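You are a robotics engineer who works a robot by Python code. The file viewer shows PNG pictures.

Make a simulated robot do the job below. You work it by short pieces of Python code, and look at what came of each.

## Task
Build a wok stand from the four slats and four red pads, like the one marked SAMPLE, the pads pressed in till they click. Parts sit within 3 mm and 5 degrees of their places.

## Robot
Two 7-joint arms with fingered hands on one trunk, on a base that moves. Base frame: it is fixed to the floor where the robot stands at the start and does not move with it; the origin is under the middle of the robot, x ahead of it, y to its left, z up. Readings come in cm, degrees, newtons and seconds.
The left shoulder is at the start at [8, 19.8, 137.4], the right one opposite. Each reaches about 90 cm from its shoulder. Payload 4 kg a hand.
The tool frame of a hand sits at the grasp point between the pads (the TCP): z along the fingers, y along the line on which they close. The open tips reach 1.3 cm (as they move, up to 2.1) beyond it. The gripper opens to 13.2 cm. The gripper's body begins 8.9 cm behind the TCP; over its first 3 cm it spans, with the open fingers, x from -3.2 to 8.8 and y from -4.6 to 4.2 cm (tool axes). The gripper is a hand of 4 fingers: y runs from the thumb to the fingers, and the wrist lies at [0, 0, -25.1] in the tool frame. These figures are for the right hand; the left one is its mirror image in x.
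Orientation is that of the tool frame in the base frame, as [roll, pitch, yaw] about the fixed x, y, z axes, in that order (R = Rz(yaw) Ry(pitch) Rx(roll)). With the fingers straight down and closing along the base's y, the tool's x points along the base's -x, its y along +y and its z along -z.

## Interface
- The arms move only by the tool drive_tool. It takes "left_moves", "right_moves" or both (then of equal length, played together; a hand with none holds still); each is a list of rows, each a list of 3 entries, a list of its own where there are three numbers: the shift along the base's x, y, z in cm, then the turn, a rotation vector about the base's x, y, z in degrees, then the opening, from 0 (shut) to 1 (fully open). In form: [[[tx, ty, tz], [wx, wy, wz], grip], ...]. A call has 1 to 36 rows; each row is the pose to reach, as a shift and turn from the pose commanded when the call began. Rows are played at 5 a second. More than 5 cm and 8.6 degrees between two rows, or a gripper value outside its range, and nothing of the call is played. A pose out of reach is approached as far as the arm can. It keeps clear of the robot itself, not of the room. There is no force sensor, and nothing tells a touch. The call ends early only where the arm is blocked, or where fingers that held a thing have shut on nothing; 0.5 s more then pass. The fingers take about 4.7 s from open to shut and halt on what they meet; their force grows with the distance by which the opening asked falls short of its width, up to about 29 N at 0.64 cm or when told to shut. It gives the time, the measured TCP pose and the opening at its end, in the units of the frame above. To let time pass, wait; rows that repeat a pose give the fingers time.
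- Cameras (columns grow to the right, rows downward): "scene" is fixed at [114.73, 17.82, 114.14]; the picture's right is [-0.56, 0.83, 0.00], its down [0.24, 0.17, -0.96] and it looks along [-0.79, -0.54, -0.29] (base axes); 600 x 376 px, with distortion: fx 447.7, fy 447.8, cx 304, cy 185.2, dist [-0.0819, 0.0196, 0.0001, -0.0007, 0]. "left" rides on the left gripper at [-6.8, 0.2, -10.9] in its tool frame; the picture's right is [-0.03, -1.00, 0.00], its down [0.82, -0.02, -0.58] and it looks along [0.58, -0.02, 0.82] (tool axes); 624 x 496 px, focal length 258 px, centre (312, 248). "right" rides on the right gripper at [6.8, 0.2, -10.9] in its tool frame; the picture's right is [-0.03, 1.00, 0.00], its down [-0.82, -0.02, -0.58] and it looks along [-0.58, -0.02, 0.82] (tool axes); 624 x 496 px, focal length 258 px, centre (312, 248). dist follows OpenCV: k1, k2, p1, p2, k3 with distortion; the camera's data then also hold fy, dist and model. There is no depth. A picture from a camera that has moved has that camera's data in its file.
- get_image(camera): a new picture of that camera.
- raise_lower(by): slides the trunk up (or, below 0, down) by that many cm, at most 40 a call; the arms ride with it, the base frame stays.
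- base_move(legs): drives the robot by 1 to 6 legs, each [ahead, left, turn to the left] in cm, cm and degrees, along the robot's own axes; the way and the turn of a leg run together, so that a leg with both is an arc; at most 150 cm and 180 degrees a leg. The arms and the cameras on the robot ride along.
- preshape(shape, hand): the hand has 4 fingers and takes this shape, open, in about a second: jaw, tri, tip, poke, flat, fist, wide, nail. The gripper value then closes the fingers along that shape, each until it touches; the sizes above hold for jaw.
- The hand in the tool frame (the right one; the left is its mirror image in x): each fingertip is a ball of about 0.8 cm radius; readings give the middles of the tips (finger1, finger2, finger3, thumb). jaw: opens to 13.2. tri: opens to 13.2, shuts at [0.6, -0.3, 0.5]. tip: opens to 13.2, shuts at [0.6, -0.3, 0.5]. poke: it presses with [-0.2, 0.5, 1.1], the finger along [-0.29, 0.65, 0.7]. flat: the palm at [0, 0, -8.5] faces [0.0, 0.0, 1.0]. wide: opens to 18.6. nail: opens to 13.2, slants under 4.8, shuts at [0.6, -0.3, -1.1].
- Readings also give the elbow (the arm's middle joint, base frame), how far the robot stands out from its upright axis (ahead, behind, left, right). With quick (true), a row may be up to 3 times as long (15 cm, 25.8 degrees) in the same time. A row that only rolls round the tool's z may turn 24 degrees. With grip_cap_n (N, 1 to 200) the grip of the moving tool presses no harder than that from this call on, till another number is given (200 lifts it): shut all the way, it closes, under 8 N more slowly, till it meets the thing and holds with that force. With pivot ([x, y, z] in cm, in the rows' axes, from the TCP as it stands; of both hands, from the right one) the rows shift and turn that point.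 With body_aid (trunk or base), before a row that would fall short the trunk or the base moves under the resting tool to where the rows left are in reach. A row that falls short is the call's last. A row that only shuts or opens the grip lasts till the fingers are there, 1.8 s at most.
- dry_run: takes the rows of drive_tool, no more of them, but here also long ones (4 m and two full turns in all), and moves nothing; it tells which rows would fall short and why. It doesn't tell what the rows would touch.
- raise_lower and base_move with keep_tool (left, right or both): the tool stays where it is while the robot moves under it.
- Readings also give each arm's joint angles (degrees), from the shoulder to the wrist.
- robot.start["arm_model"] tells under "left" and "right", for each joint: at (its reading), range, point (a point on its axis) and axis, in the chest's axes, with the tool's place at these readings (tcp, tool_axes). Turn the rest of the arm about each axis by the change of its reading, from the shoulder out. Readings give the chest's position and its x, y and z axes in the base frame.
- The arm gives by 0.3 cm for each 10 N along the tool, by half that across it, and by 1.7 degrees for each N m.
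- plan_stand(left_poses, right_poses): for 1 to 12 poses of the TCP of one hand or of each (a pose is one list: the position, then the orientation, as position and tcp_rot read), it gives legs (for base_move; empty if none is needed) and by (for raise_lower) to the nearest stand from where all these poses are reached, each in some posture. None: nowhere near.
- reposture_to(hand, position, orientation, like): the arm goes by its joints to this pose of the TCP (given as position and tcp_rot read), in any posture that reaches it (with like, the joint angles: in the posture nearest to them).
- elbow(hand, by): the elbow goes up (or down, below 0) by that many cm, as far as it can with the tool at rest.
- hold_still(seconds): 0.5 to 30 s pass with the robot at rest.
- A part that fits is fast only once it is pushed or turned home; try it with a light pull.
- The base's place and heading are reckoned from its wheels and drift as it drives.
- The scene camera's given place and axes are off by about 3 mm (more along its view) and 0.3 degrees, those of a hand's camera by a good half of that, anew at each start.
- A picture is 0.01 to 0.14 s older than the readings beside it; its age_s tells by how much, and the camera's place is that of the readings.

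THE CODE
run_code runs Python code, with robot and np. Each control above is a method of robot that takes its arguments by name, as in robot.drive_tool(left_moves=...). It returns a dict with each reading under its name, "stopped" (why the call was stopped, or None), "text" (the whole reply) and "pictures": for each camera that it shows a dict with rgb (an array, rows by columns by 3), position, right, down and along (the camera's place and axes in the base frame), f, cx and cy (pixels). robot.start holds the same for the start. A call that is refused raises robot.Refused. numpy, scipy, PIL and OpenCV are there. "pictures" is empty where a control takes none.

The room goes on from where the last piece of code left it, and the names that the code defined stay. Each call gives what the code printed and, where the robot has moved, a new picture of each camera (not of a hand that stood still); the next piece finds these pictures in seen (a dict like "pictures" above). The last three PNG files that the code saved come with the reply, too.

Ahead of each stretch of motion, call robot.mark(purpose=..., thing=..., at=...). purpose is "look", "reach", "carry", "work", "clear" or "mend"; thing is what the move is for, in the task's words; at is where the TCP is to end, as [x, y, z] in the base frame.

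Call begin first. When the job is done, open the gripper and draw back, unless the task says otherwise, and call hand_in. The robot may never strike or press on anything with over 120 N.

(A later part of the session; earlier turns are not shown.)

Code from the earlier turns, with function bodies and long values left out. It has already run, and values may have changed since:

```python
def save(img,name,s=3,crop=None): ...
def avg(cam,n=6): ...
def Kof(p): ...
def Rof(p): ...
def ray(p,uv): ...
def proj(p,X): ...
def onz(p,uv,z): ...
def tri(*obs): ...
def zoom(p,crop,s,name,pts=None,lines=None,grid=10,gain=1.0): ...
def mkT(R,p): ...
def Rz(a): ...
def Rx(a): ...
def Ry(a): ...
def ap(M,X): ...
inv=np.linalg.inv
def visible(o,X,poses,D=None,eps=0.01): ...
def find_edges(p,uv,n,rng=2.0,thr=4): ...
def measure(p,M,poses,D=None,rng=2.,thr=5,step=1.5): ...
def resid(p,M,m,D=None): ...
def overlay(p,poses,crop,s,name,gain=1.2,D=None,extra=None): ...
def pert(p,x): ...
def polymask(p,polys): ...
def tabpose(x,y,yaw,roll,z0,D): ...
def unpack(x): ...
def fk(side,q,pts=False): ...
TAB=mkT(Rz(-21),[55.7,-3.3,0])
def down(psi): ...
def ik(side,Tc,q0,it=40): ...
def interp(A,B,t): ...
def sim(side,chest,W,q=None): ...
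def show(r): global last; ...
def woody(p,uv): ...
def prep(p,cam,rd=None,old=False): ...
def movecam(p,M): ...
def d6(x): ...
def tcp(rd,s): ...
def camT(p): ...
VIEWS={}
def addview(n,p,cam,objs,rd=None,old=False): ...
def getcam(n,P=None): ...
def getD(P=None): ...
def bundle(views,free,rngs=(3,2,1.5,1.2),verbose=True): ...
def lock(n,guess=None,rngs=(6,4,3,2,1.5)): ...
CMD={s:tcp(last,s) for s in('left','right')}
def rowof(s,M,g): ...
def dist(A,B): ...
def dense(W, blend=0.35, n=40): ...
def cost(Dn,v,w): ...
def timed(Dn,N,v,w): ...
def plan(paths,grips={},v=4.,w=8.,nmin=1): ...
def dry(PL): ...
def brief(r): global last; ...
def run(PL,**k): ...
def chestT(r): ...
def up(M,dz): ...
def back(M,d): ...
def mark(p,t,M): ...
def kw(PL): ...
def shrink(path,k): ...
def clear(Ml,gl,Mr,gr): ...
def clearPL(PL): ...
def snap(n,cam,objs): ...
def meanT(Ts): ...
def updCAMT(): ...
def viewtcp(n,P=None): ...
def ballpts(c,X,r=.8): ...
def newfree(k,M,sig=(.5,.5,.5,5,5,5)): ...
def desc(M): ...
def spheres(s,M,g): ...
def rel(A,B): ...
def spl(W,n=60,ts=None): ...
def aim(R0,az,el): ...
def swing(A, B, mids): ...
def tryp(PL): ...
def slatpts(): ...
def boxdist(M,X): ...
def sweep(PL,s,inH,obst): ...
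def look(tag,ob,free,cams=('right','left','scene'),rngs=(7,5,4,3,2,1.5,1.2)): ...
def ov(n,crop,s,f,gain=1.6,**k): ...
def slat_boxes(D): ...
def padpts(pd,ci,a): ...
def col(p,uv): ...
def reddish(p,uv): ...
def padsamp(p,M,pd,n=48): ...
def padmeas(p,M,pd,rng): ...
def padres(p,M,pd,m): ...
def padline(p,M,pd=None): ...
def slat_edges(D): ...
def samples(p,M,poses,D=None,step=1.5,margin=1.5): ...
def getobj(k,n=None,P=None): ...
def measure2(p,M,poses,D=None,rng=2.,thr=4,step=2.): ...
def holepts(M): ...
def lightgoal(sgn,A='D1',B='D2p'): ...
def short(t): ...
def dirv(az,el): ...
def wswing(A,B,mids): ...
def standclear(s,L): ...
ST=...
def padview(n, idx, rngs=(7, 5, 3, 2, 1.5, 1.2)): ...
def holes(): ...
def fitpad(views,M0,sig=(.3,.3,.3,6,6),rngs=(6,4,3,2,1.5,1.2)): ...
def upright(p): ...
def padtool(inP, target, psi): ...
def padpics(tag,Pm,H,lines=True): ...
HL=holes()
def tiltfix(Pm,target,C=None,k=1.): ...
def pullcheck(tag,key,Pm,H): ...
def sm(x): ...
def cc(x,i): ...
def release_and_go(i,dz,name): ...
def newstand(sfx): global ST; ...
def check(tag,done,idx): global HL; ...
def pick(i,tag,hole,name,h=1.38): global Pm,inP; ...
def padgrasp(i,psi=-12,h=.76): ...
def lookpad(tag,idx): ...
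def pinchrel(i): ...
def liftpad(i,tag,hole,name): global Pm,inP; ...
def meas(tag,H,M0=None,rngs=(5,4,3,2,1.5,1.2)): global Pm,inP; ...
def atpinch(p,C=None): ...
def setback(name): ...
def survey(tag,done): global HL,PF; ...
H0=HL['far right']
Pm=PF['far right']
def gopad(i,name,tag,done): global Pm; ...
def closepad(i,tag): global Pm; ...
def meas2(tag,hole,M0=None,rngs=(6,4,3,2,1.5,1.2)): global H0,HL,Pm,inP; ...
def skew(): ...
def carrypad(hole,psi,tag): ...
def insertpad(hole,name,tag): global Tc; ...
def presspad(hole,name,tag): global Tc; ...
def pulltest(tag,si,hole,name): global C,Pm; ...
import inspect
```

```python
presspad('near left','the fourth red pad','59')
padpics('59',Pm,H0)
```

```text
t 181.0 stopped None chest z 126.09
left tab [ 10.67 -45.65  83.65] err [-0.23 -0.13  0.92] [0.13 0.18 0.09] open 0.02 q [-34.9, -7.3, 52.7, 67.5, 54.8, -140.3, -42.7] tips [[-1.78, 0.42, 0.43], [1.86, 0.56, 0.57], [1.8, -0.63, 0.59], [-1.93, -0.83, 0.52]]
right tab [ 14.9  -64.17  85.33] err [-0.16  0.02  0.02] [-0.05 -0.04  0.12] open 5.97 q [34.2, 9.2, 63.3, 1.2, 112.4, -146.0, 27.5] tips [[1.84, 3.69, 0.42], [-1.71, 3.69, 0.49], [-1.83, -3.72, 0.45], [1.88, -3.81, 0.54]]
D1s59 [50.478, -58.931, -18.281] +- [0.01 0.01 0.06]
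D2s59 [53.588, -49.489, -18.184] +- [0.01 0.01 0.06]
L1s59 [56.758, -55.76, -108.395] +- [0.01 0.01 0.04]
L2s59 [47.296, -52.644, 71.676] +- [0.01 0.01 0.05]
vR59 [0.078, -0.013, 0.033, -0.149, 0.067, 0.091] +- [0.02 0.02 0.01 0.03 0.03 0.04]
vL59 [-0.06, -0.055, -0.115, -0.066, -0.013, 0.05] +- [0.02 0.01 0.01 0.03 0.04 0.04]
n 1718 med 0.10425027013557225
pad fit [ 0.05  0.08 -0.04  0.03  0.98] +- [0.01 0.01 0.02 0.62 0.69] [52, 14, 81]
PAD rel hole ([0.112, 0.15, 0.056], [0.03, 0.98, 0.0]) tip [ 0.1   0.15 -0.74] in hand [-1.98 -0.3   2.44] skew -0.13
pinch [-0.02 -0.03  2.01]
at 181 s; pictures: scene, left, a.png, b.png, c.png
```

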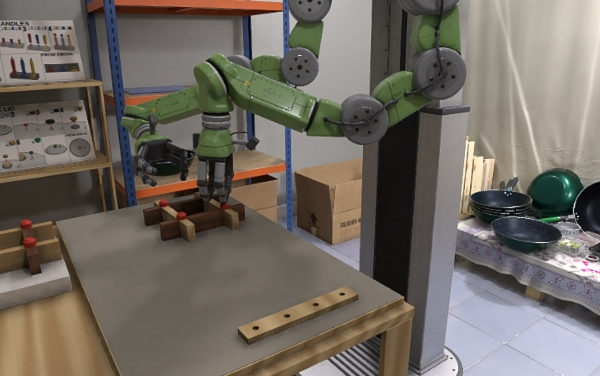

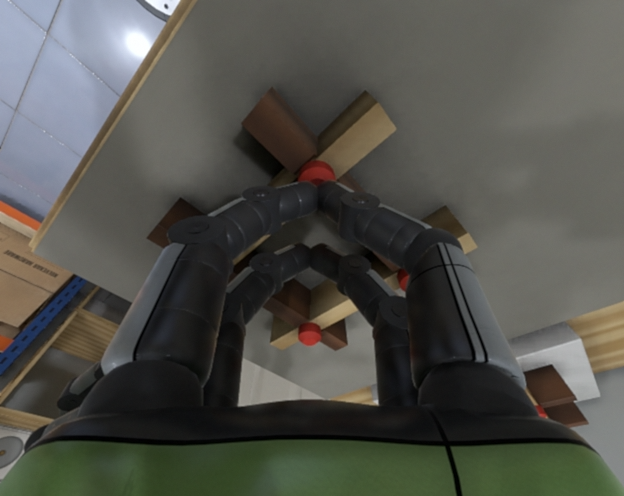

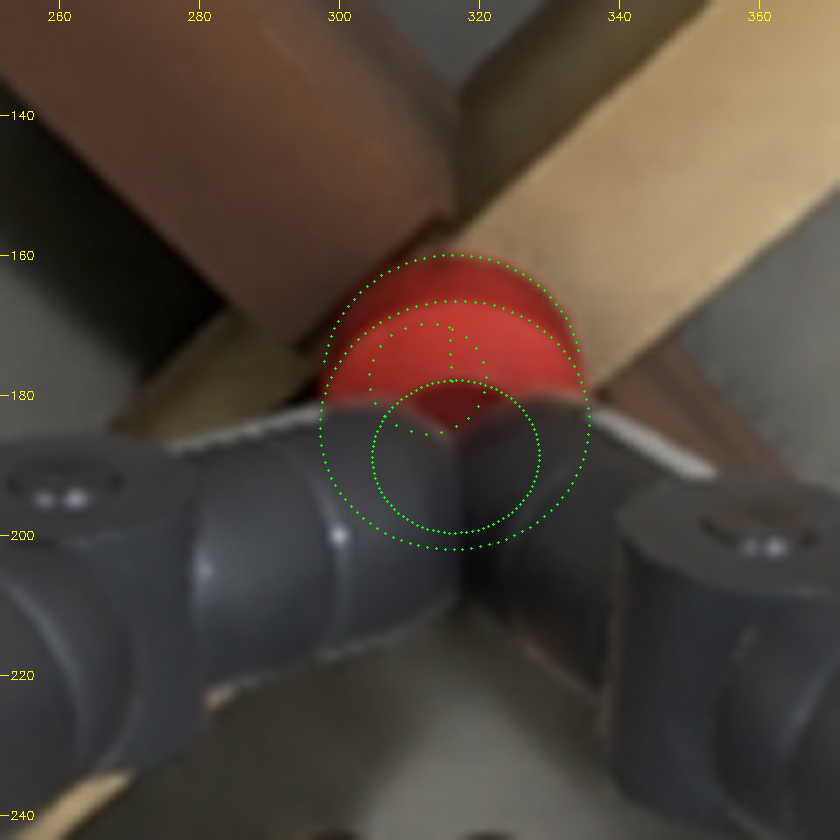

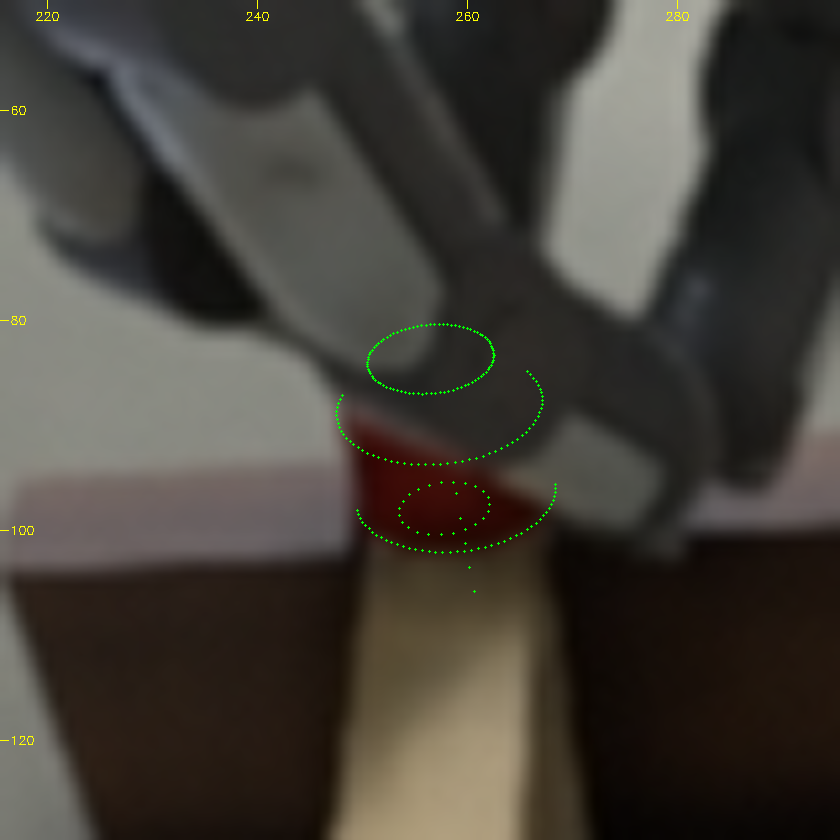

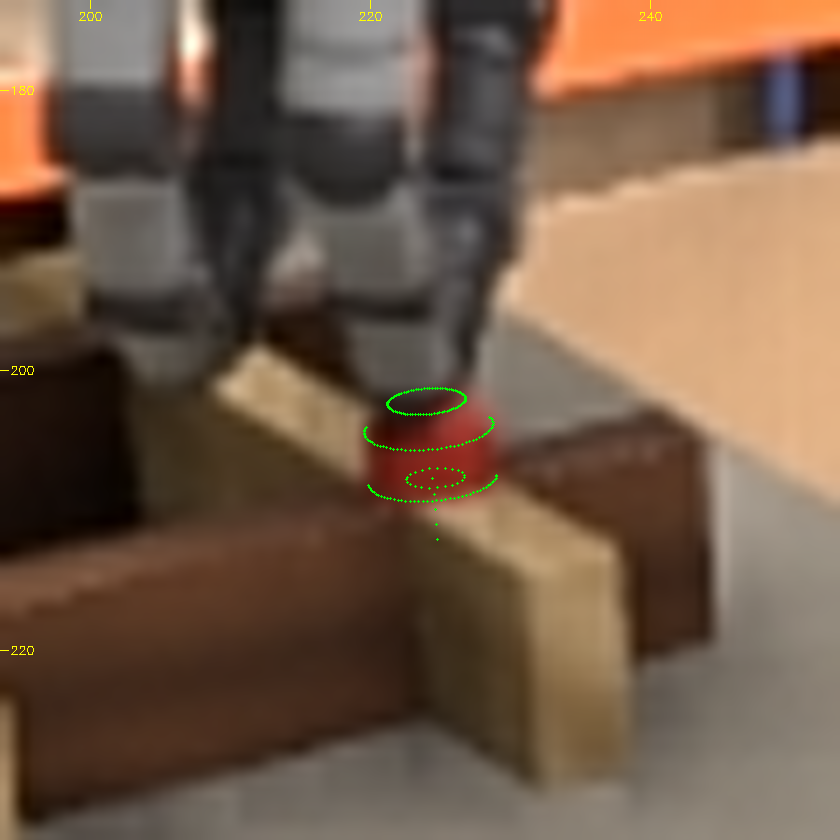

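```python
Pm=upright(np.r_[H0[:2]+.3*(Pm[:2,3]-H0[:2]),H0[2]+.06])
pulltest('60',3,'near left','the fourth red pad')
```

```text
t 184.8 stopped None chest z 126.22
left tab [ 10.75 -45.51  82.54] err [-0.05 -0.03  0.16] [-0.18  0.13  0.09] open 1.14 q [-35.0, -7.7, 50.9, 68.5, 52.7, -137.6, -44.7] tips [[-1.76, 1.42, 0.53], [1.79, 0.59, 0.45], [1.78, -0.61, 0.35], [-1.85, -1.65, 0.49]]
right tab [ 15.1  -64.19  85.32] err [ 0.12 -0.15 -0.08] [ 0.21 -0.02  0.05] open 5.97 q [34.2, 8.9, 63.8, 1.1, 112.5, -146.2, 27.6] tips [[1.84, 3.69, 0.42], [-1.71, 3.69, 0.49], [-1.83, -3.72, 0.45], [1.88, -3.81, 0.54]]
D1s60 [50.439, -59.04, -18.088] +- [0.01 0.01 0.06]
D2s60 [53.585, -49.48, -17.957] +- [0.01 0.01 0.05]
L1s60 [56.721, -55.828, -108.319] +- [0.01 0.01 0.05]
L2s60 [47.283, -52.756, 72.068] +- [0.01 0.01 0.05]
vR60 [-0.02, -0.073, -0.063, -0.131, -0.069, -0.01] +- [0.02 0.02 0.02 0.03 0.04 0.04]
vL60 [-0.012, -0.011, 0.01, -0.038, -0.062, -0.039] +- [0.02 0.01 0.01 0.03 0.04 0.04]
n 1727 med 0.12129731484279431
pad fit [ 0.03 -0.    0.06 -0.08 -1.61] +- [0.01 0.01 0.03 0.56 0.7 ] [104, 37]
PAD rel hole ([0.083, 0.044, 0.119], [-0.08, -1.61, 0.0]) tip [ 0.11  0.04 -0.68] in hand [-1.83 -0.19  1.16] skew -0.1
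pinch [-0.01 -0.01  0.78]
t 185.7 stopped None chest z 126.22
left tab [ 10.74 -45.37  82.93] err [0.05 0.14 0.12] [ 0.   -0.12 -0.01] open 1.11 q [-34.9, -8.0, 51.8, 68.4, 53.4, -138.4, -44.1] tips [[-1.76, 1.42, 0.53], [1.79, 0.59, 0.45], [1.79, -0.53, 0.46], [-1.85, -1.65, 0.49]]
right tab [ 15.1  -64.2   85.32] err [ 0.05 -0.08  0.01] [ 0.15 -0.02  0.01] open 5.97 q [34.2, 8.9, 63.8, 1.1, 112.5, -146.2, 27.6] tips [[1.84, 3.69, 0.42], [-1.71, 3.69, 0.49], [-1.83, -3.72, 0.45], [1.88, -3.81, 0.54]]
L2x60b [0.088, -0.024, -0.347, 0.918, 1.304, -0.147] +- [0.01 0.01 0.01 0.13 0.1  0.04]
vR60b [-0.046, 0.037, -0.054, 0.12, 0.02, -0.028] +- [0.02 0.01 0.01 0.03 0.03 0.02]
vL60b [-0.028, 0.056, 0.032, 0.058, -0.196, 0.058] +- [0.01 0.01 0.01 0.03 0.03 0.03]
n 1704 med 0.13548162158462007
pad fit [ 0.05  0.01 -0.01  1.41  2.18] +- [0.01 0.01 0.03 0.54 0.65] [103, 29]
hole rose [0.01 0.05 0.46] pad ([0.106, 0.077, 0.537], [1.33, 0.56, 0.02]) in hand ([-1.834, -0.182, 1.228], [-175.99, -3.41, -42.23])
at 186 s; pictures: scene, left, a.png, b.png
```

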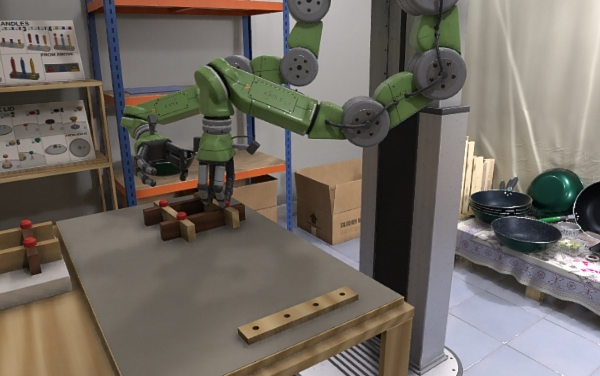

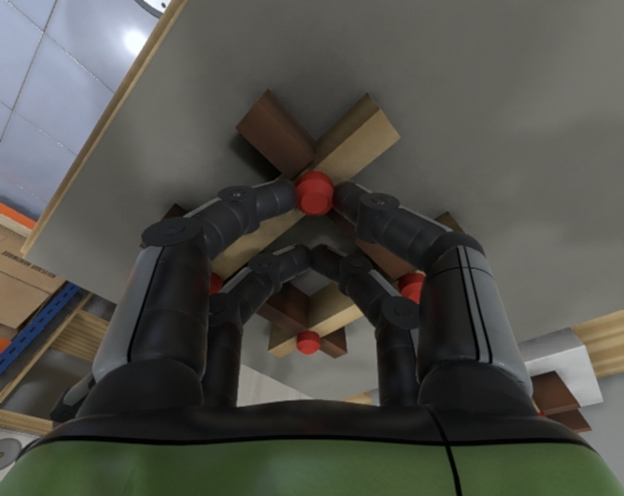

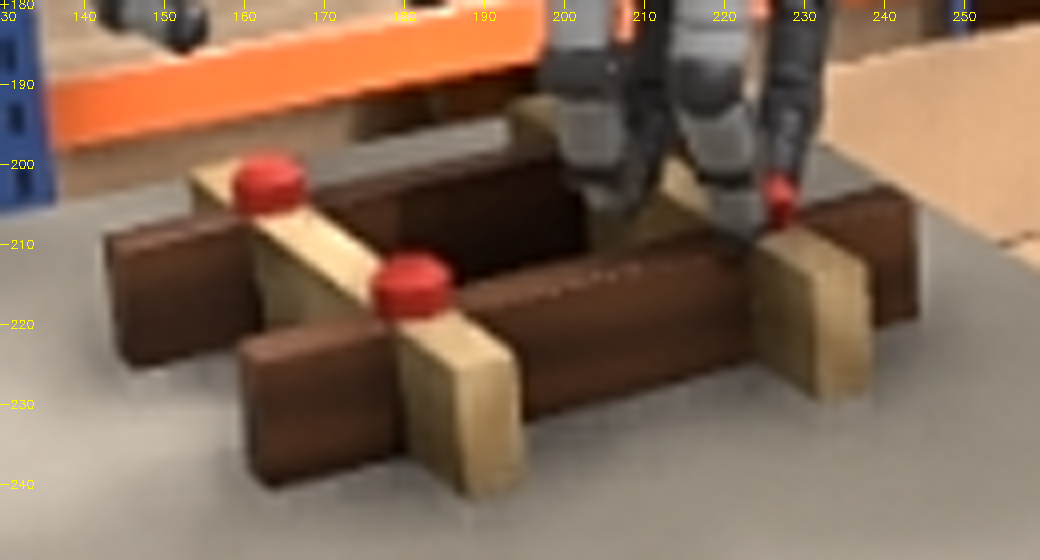

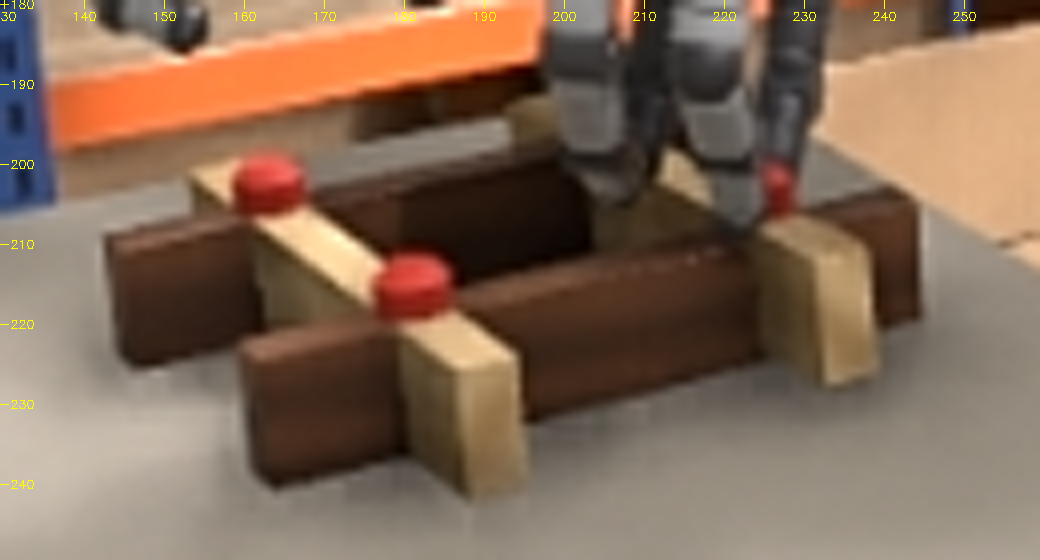

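```python
C=up(CMD['left'],-.6);mark('clear','the fourth red pad',up(C,7.5))
rows=[(up(C,.25),0.),(C,0.),(C,.23),(up(C,1),.23),(up(C,2.6),.27),(up(C,4.6),.31),(up(C,6.4),.35),(up(C,7.5),.39)]
t=tryp({'left':rows});print(t)
if t=='every row is in reach':
    run({'left':rows})
    survey('61',['far right','near right','far left','near left'])
    print('skew',skew())
    print(rel(getobj(ST[0]),getobj(ST[1])),rel(getobj(ST[0]),getobj(ST[2])),rel(getobj(ST[0]),getobj(ST[3])))
    zoom(VIEWS['S61'][0],(130,180,260,250),8,'a.png',gain=1.6)
    zoom(VIEWS['S61'][0],(0,205,90,300),8,'b.png',gain=1.6)
    from PIL import Image
    Image.fromarray(np.clip(VIEWS['R61'][0].astype(float)*1.4,0,255).astype('uint8')).resize((1248,992)).save('c.png')
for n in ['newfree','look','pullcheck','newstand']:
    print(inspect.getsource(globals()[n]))
```

```text
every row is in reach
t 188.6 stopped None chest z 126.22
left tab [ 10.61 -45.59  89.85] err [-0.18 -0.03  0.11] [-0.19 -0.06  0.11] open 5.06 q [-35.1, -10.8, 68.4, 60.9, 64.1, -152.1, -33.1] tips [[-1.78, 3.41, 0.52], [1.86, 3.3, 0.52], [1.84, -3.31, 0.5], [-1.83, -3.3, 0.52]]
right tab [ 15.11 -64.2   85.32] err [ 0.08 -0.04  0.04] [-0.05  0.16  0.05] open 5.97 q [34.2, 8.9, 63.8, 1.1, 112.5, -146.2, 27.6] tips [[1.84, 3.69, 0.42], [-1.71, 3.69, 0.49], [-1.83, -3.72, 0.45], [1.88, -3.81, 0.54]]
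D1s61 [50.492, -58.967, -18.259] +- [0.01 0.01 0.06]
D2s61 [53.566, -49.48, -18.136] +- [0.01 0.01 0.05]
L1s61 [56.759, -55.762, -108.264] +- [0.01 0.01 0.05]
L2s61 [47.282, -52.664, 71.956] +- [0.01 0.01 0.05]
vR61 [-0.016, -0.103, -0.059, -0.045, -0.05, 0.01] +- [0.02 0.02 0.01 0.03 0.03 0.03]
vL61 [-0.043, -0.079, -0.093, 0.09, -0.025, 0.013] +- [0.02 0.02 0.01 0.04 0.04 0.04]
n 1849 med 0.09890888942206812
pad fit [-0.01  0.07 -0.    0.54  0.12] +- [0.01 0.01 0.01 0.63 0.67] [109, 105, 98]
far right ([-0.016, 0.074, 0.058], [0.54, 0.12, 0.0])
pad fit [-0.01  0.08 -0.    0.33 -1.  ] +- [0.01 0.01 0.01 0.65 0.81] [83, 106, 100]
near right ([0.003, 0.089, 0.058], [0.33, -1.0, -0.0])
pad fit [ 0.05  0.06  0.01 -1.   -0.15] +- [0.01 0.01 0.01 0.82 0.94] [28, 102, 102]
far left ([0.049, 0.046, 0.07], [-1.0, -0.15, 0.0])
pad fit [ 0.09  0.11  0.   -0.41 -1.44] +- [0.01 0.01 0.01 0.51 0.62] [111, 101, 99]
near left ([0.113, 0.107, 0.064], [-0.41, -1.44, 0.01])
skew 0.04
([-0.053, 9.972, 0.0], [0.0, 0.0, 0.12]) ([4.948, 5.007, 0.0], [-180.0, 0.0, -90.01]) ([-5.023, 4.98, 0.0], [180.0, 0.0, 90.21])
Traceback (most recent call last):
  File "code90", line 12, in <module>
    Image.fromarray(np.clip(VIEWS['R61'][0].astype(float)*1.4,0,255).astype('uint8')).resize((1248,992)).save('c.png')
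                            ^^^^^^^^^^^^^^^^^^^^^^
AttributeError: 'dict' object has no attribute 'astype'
at 189 s; pictures: scene, left, a.png, b.png
```

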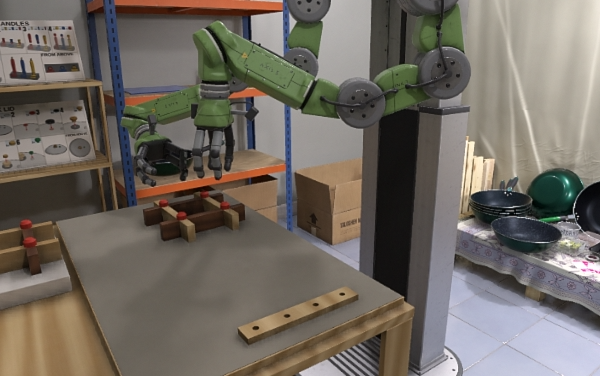

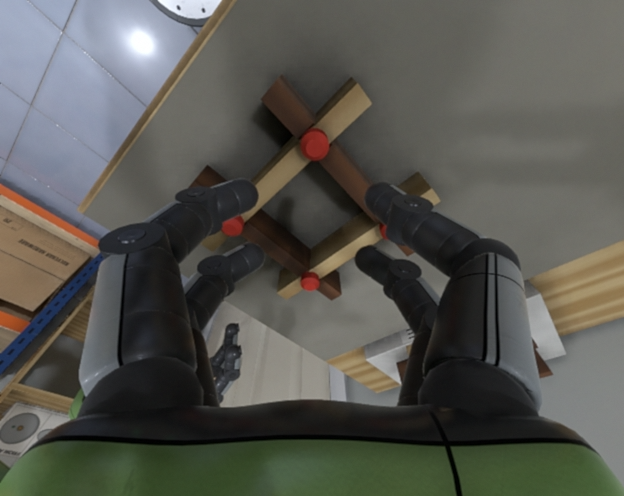

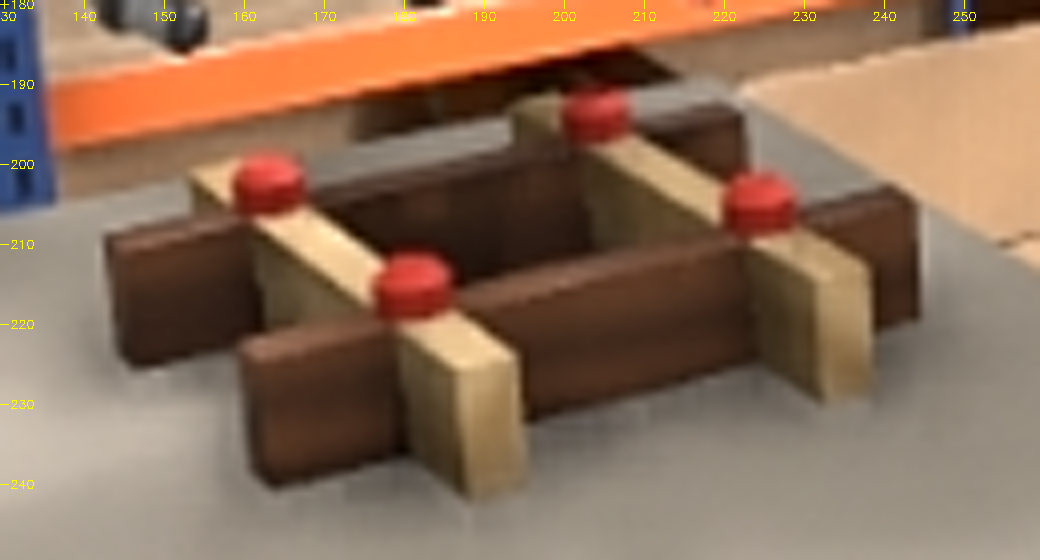

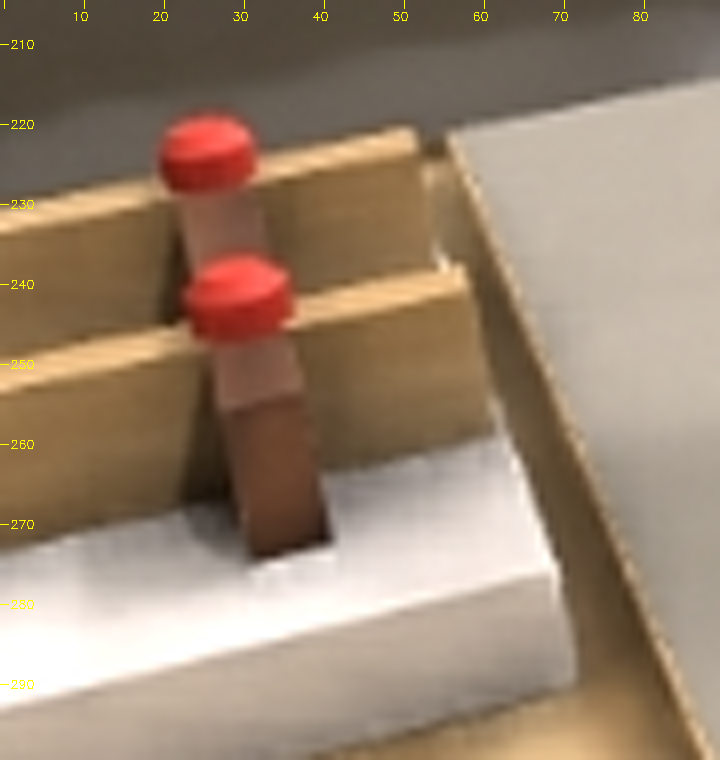

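```python
from PIL import Image
Image.fromarray(np.clip(VIEWS['R61'][0]['rgb'].astype(float)*1.4,0,255).astype('uint8')).resize((1248,992)).save('c.png')
```

```text
at 189 s; pictures: c.png
```

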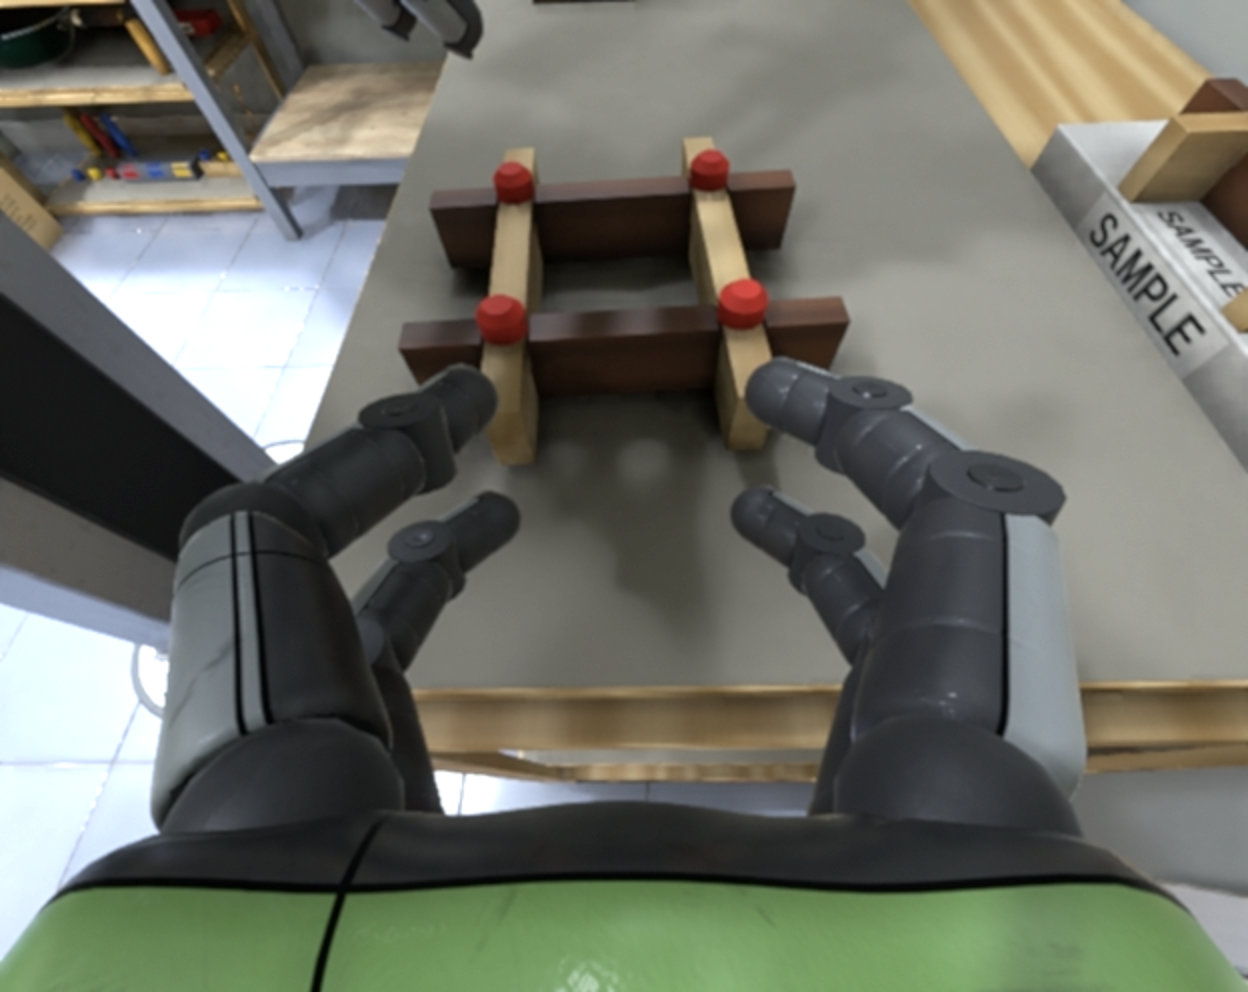

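```python
FK=[k[:2]+'x62' for k in ST]
for a,b in zip(ST,FK): newfree(b,getobj(a),sig=(.3,.3,.5,3,3,1))
look('62',FK,FK)
for a,b in zip(ST,FK): print(b,desc(getobj(b)),rel(getobj(FK[0]),getobj(b)))
# retreat plan
def shiftT(M,d):
    N=M.copy();N[:3,3]+=TAB[:3,:3]@np.array(d,float);return N
Lt=shiftT(CMD['left'],[2,20,3.5]);Rt=shiftT(CMD['right'],[0,-9,7])
PL=plan({'left':[Lt],'right':[Rt]},{'left':.8,'right':.8},v=3.5)
print(len(PL['left']),tryp(PL),clearPL(PL),standclear('left',PL['left']),standclear('right',PL['right']))
print(Lt[:3,3],Rt[:3,3],CMD['right'])
```

```text
D1x62 [-0.006, -0.04, -0.06, -0.415, -0.006, -0.027] +- [0.01 0.02 0.01 0.21 0.06 0.06]
D2x62 [-0.004, -0.014, -0.032, 0.729, 0.025, -0.032] +- [0.01 0.02 0.01 0.27 0.05 0.06]
L1x62 [0.036, 0.012, 0.014, 0.205, -0.101, -0.022] +- [0.02 0.01 0.01 0.16 0.07 0.05]
L2x62 [-0.028, -0.007, -0.013, -0.139, -0.034, -0.001] +- [0.02 0.01 0.01 0.13 0.08 0.05]
vR62 [-0.017, -0.034, -0.042, -0.011, -0.066, 0.023] +- [0.02 0.02 0.02 0.04 0.04 0.04]
vL62 [-0.055, -0.074, -0.061, 0.11, -0.055, 0.022] +- [0.02 0.02 0.01 0.04 0.04 0.04]
n 1886 med 0.09229887635595559
D1x62 ([15.083, -53.877, 79.117], [-0.42, -0.01, 2.71]) ([0.0, 0.0, 0.0], [0.0, 0.0, 0.0])
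D2x62 ([14.554, -43.892, 79.144], [0.73, 0.02, 2.83]) ([-0.055, 9.998, 0.1], [1.14, 0.03, 0.12])
L1x62 ([19.78, -48.635, 79.162], [-179.79, 0.1, -87.24]) ([4.94, 5.013, 0.081], [-179.8, 0.52, -89.96])
L2x62 ([9.826, -49.13, 79.19], [179.86, 0.03, 92.96]) ([-5.027, 4.989, 0.11], [179.87, -0.38, 90.24])
clear [13.1 15.4 18.6 21.9 25.2 28.6 32.1 35.6 37.9 38.8]
10 right hand would fall short: row 6, 7, 8, 9, 10 (row 6: joint 4, 6 at its end (1 is at the shoulder); short by 0.8 cm and 0.0 degrees; the last pose is in reach with the trunk moved by 5.0 cm; with bo 13.059937645608233 [ 7.6  7.8  8.3  8.8  9.4 10.  11.  12.4 13.3 13.7] [ 6.   7.   8.4  9.8 11.2 12.6 14.1 15.5 16.4 16.8]
[ 58.45 -31.71  93.28] [ 43.52 -76.98  92.28] [[  0.15   0.93   0.32  46.74]
 [  0.39  -0.36   0.85 -68.58]
 [  0.91  -0.    -0.42  85.28]
 [  0.     0.     0.     1.  ]]
at 189 s; pictures: scene
```

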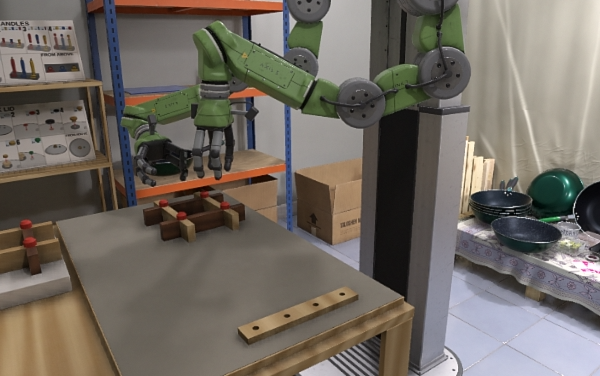

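```python
for d in ([0,-4,12],[-4,-4,11],[-6,-3,12],[-8,-4,10],[0,0,13]):
    Rt=shiftT(CMD['right'],d)
    PL=plan({'left':[Lt],'right':[Rt]},{'left':.8,'right':.8},v=3.5)
    print(d,len(PL['left']),tryp(PL),clearPL(PL).round(1),standclear('right',PL['right']))
```

```text
clear [12.8 14.6 17.  19.6 22.3 25.1 28.  31.  32.9 33.7]
[0, -4, 12] 10 right hand would fall short: row 6, 7, 8, 9, 10 (row 6: joint 4, 6 at its end (1 is at the shoulder); short by 1.3 cm and 0.0 degrees; the last pose is in reach with the trunk moved by 10.0 cm; with b 12.8 [ 5.9  6.8  8.1  9.4 10.8 12.3 13.8 15.3 16.3 16.7]
clear [12.8 14.6 17.  19.6 22.3 25.1 28.1 31.2 33.1 34. ]
[-4, -4, 11] 10 right hand would fall short: row 5, 6, 7, 8, 9, 10 (row 5: joint 4, 6 at its end (1 is at the shoulder); short by 0.7 cm and 0.0 degrees; the last pose is in reach with the trunk moved by 10.0 cm; wit 12.8 [ 5.9  6.7  7.9  9.2 10.6 12.  13.5 15.  15.9 16.3]
clear [12.7 14.4 16.7 19.1 21.8 24.6 27.5 30.5 32.4 33.1]
[-6, -3, 12] 10 right hand would fall short: row 5, 6, 7, 8, 9, 10 (row 5: joint 4, 6 at its end (1 is at the shoulder); short by 1.1 cm and 0.0 degrees; the last pose is in reach with the trunk moved by 15.0 cm; wit 12.7 [ 5.8  6.6  7.8  9.2 10.8 12.4 14.  15.4 16.2 16.6]
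clear [12.8 14.6 17.  19.7 22.5 25.5 28.5 31.3 33.1 33.8]
[-8, -4, 10] 10 right hand would fall short: row 5, 6, 7, 8, 9, 10 (row 5: joint 4, 6 at its end (1 is at the shoulder); short by 1.5 cm and 0.0 degrees; the last pose is in reach with the trunk moved by 15.0 cm; wit 12.8 [ 5.8  6.6  7.8  9.1 10.6 12.  13.  14.1 14.8 15.2]
clear [12.6 14.  16.  18.  20.2 22.5 24.9 27.5 29.1 29.8]
[0, 0, 13] 10 right hand would fall short: row 7, 8, 9, 10 (row 7: joint 4, 6 at its end (1 is at the shoulder); short by 0.9 cm and 0.0 degrees; the last pose is in reach with the trunk moved by 5.0 cm; with body_ 12.6 [ 5.8  6.4  7.5  8.7 10.  11.4 12.8 14.3 15.3 15.7]
at 189 s; pictures: scene
```

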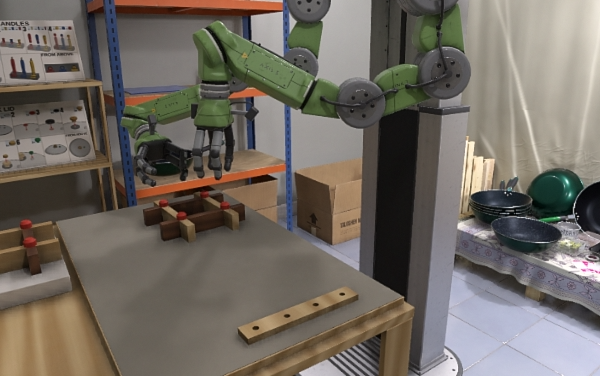

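```python
mark('clear','the finished wok stand',up(CMD['left'],15))
r=robot.raise_lower(by=15)
print(r['stopped']);print(r['text'][:1500])
s=robot.get_image(camera='scene')['pictures']['scene']
zoom(s,(130,180,260,250),8,'a.png',gain=1.6)
a=VIEWS['S62'][0]['rgb'].astype(float)[185:245,138:250];b=s['rgb'].astype(float)[185:245,138:250]
import cv2
print(cv2.phaseCorrelate(a.mean(2),b.mean(2)))
```

```text
None
time: 190.9
left_position: [49.49, -49.68, 104.85]
left_tcp_rot: [179.9, -4.1, -62.9]
left_opening: 5.07
left_shape: tri
left_fingertips: [[-1.78, 3.41, 0.52], [1.86, 3.3, 0.52], [1.84, -3.31, 0.5], [-1.83, -3.3, 0.52]]
left_joint angles: [-35.1, -10.9, 68.6, 60.6, 63.8, -151.6, -33.5]
left_elbow: [32.46, -23.97, 118.77]
right_position: [46.72, -68.64, 100.19]
right_tcp_rot: [-179.4, -65.2, 68.6]
right_opening: 5.97
right_shape: jaw
right_fingertips: [[1.84, 3.69, 0.42], [-1.71, 3.69, 0.49], [-1.83, -3.72, 0.45], [1.88, -3.81, 0.54]]
right_joint angles: [34.2, 8.8, 63.8, 1.2, 112.5, -146.1, 27.5]
right_elbow: [22.22, -66.5, 123.05]
trunk travel left (down, up): [-82.1, 1.9]
robot x, y, heading: [10.42, -28.77, -21.0]
stands out: [54.8, 27.5, 29.5, 52.5]
chest position: [10.85, -29.4, 141.11]
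chest axes: [[0.934, -0.3572, -0.0022], [0.3572, 0.934, 0.0013], [0.0016, -0.002, 1.0]]
((0.011763807338581955, -0.04048615864257954), 0.9418926544753448)
at 191 s; pictures: scene, right, left, a.png
```

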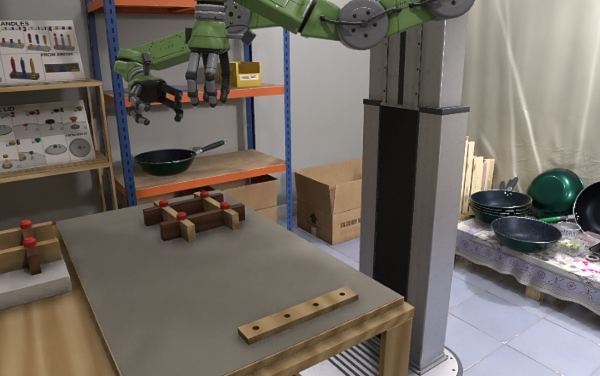

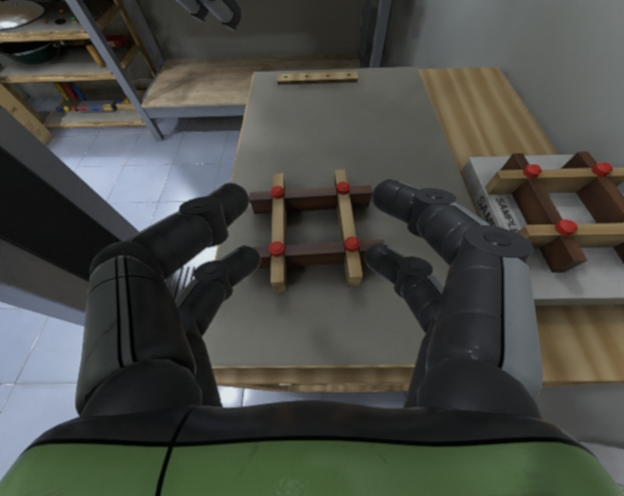

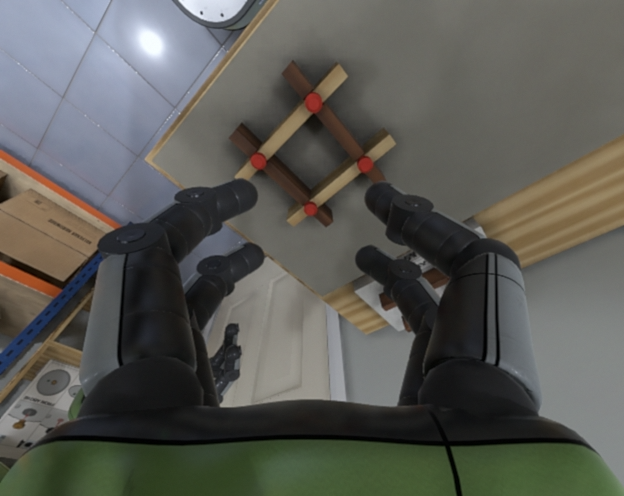

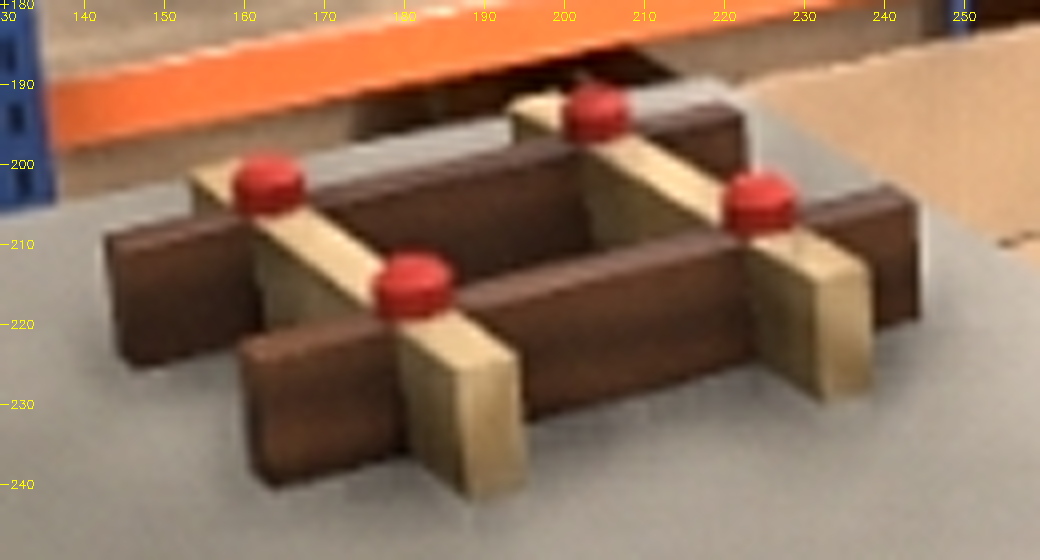

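Request:
hand_in()

```text
Handed in.
```

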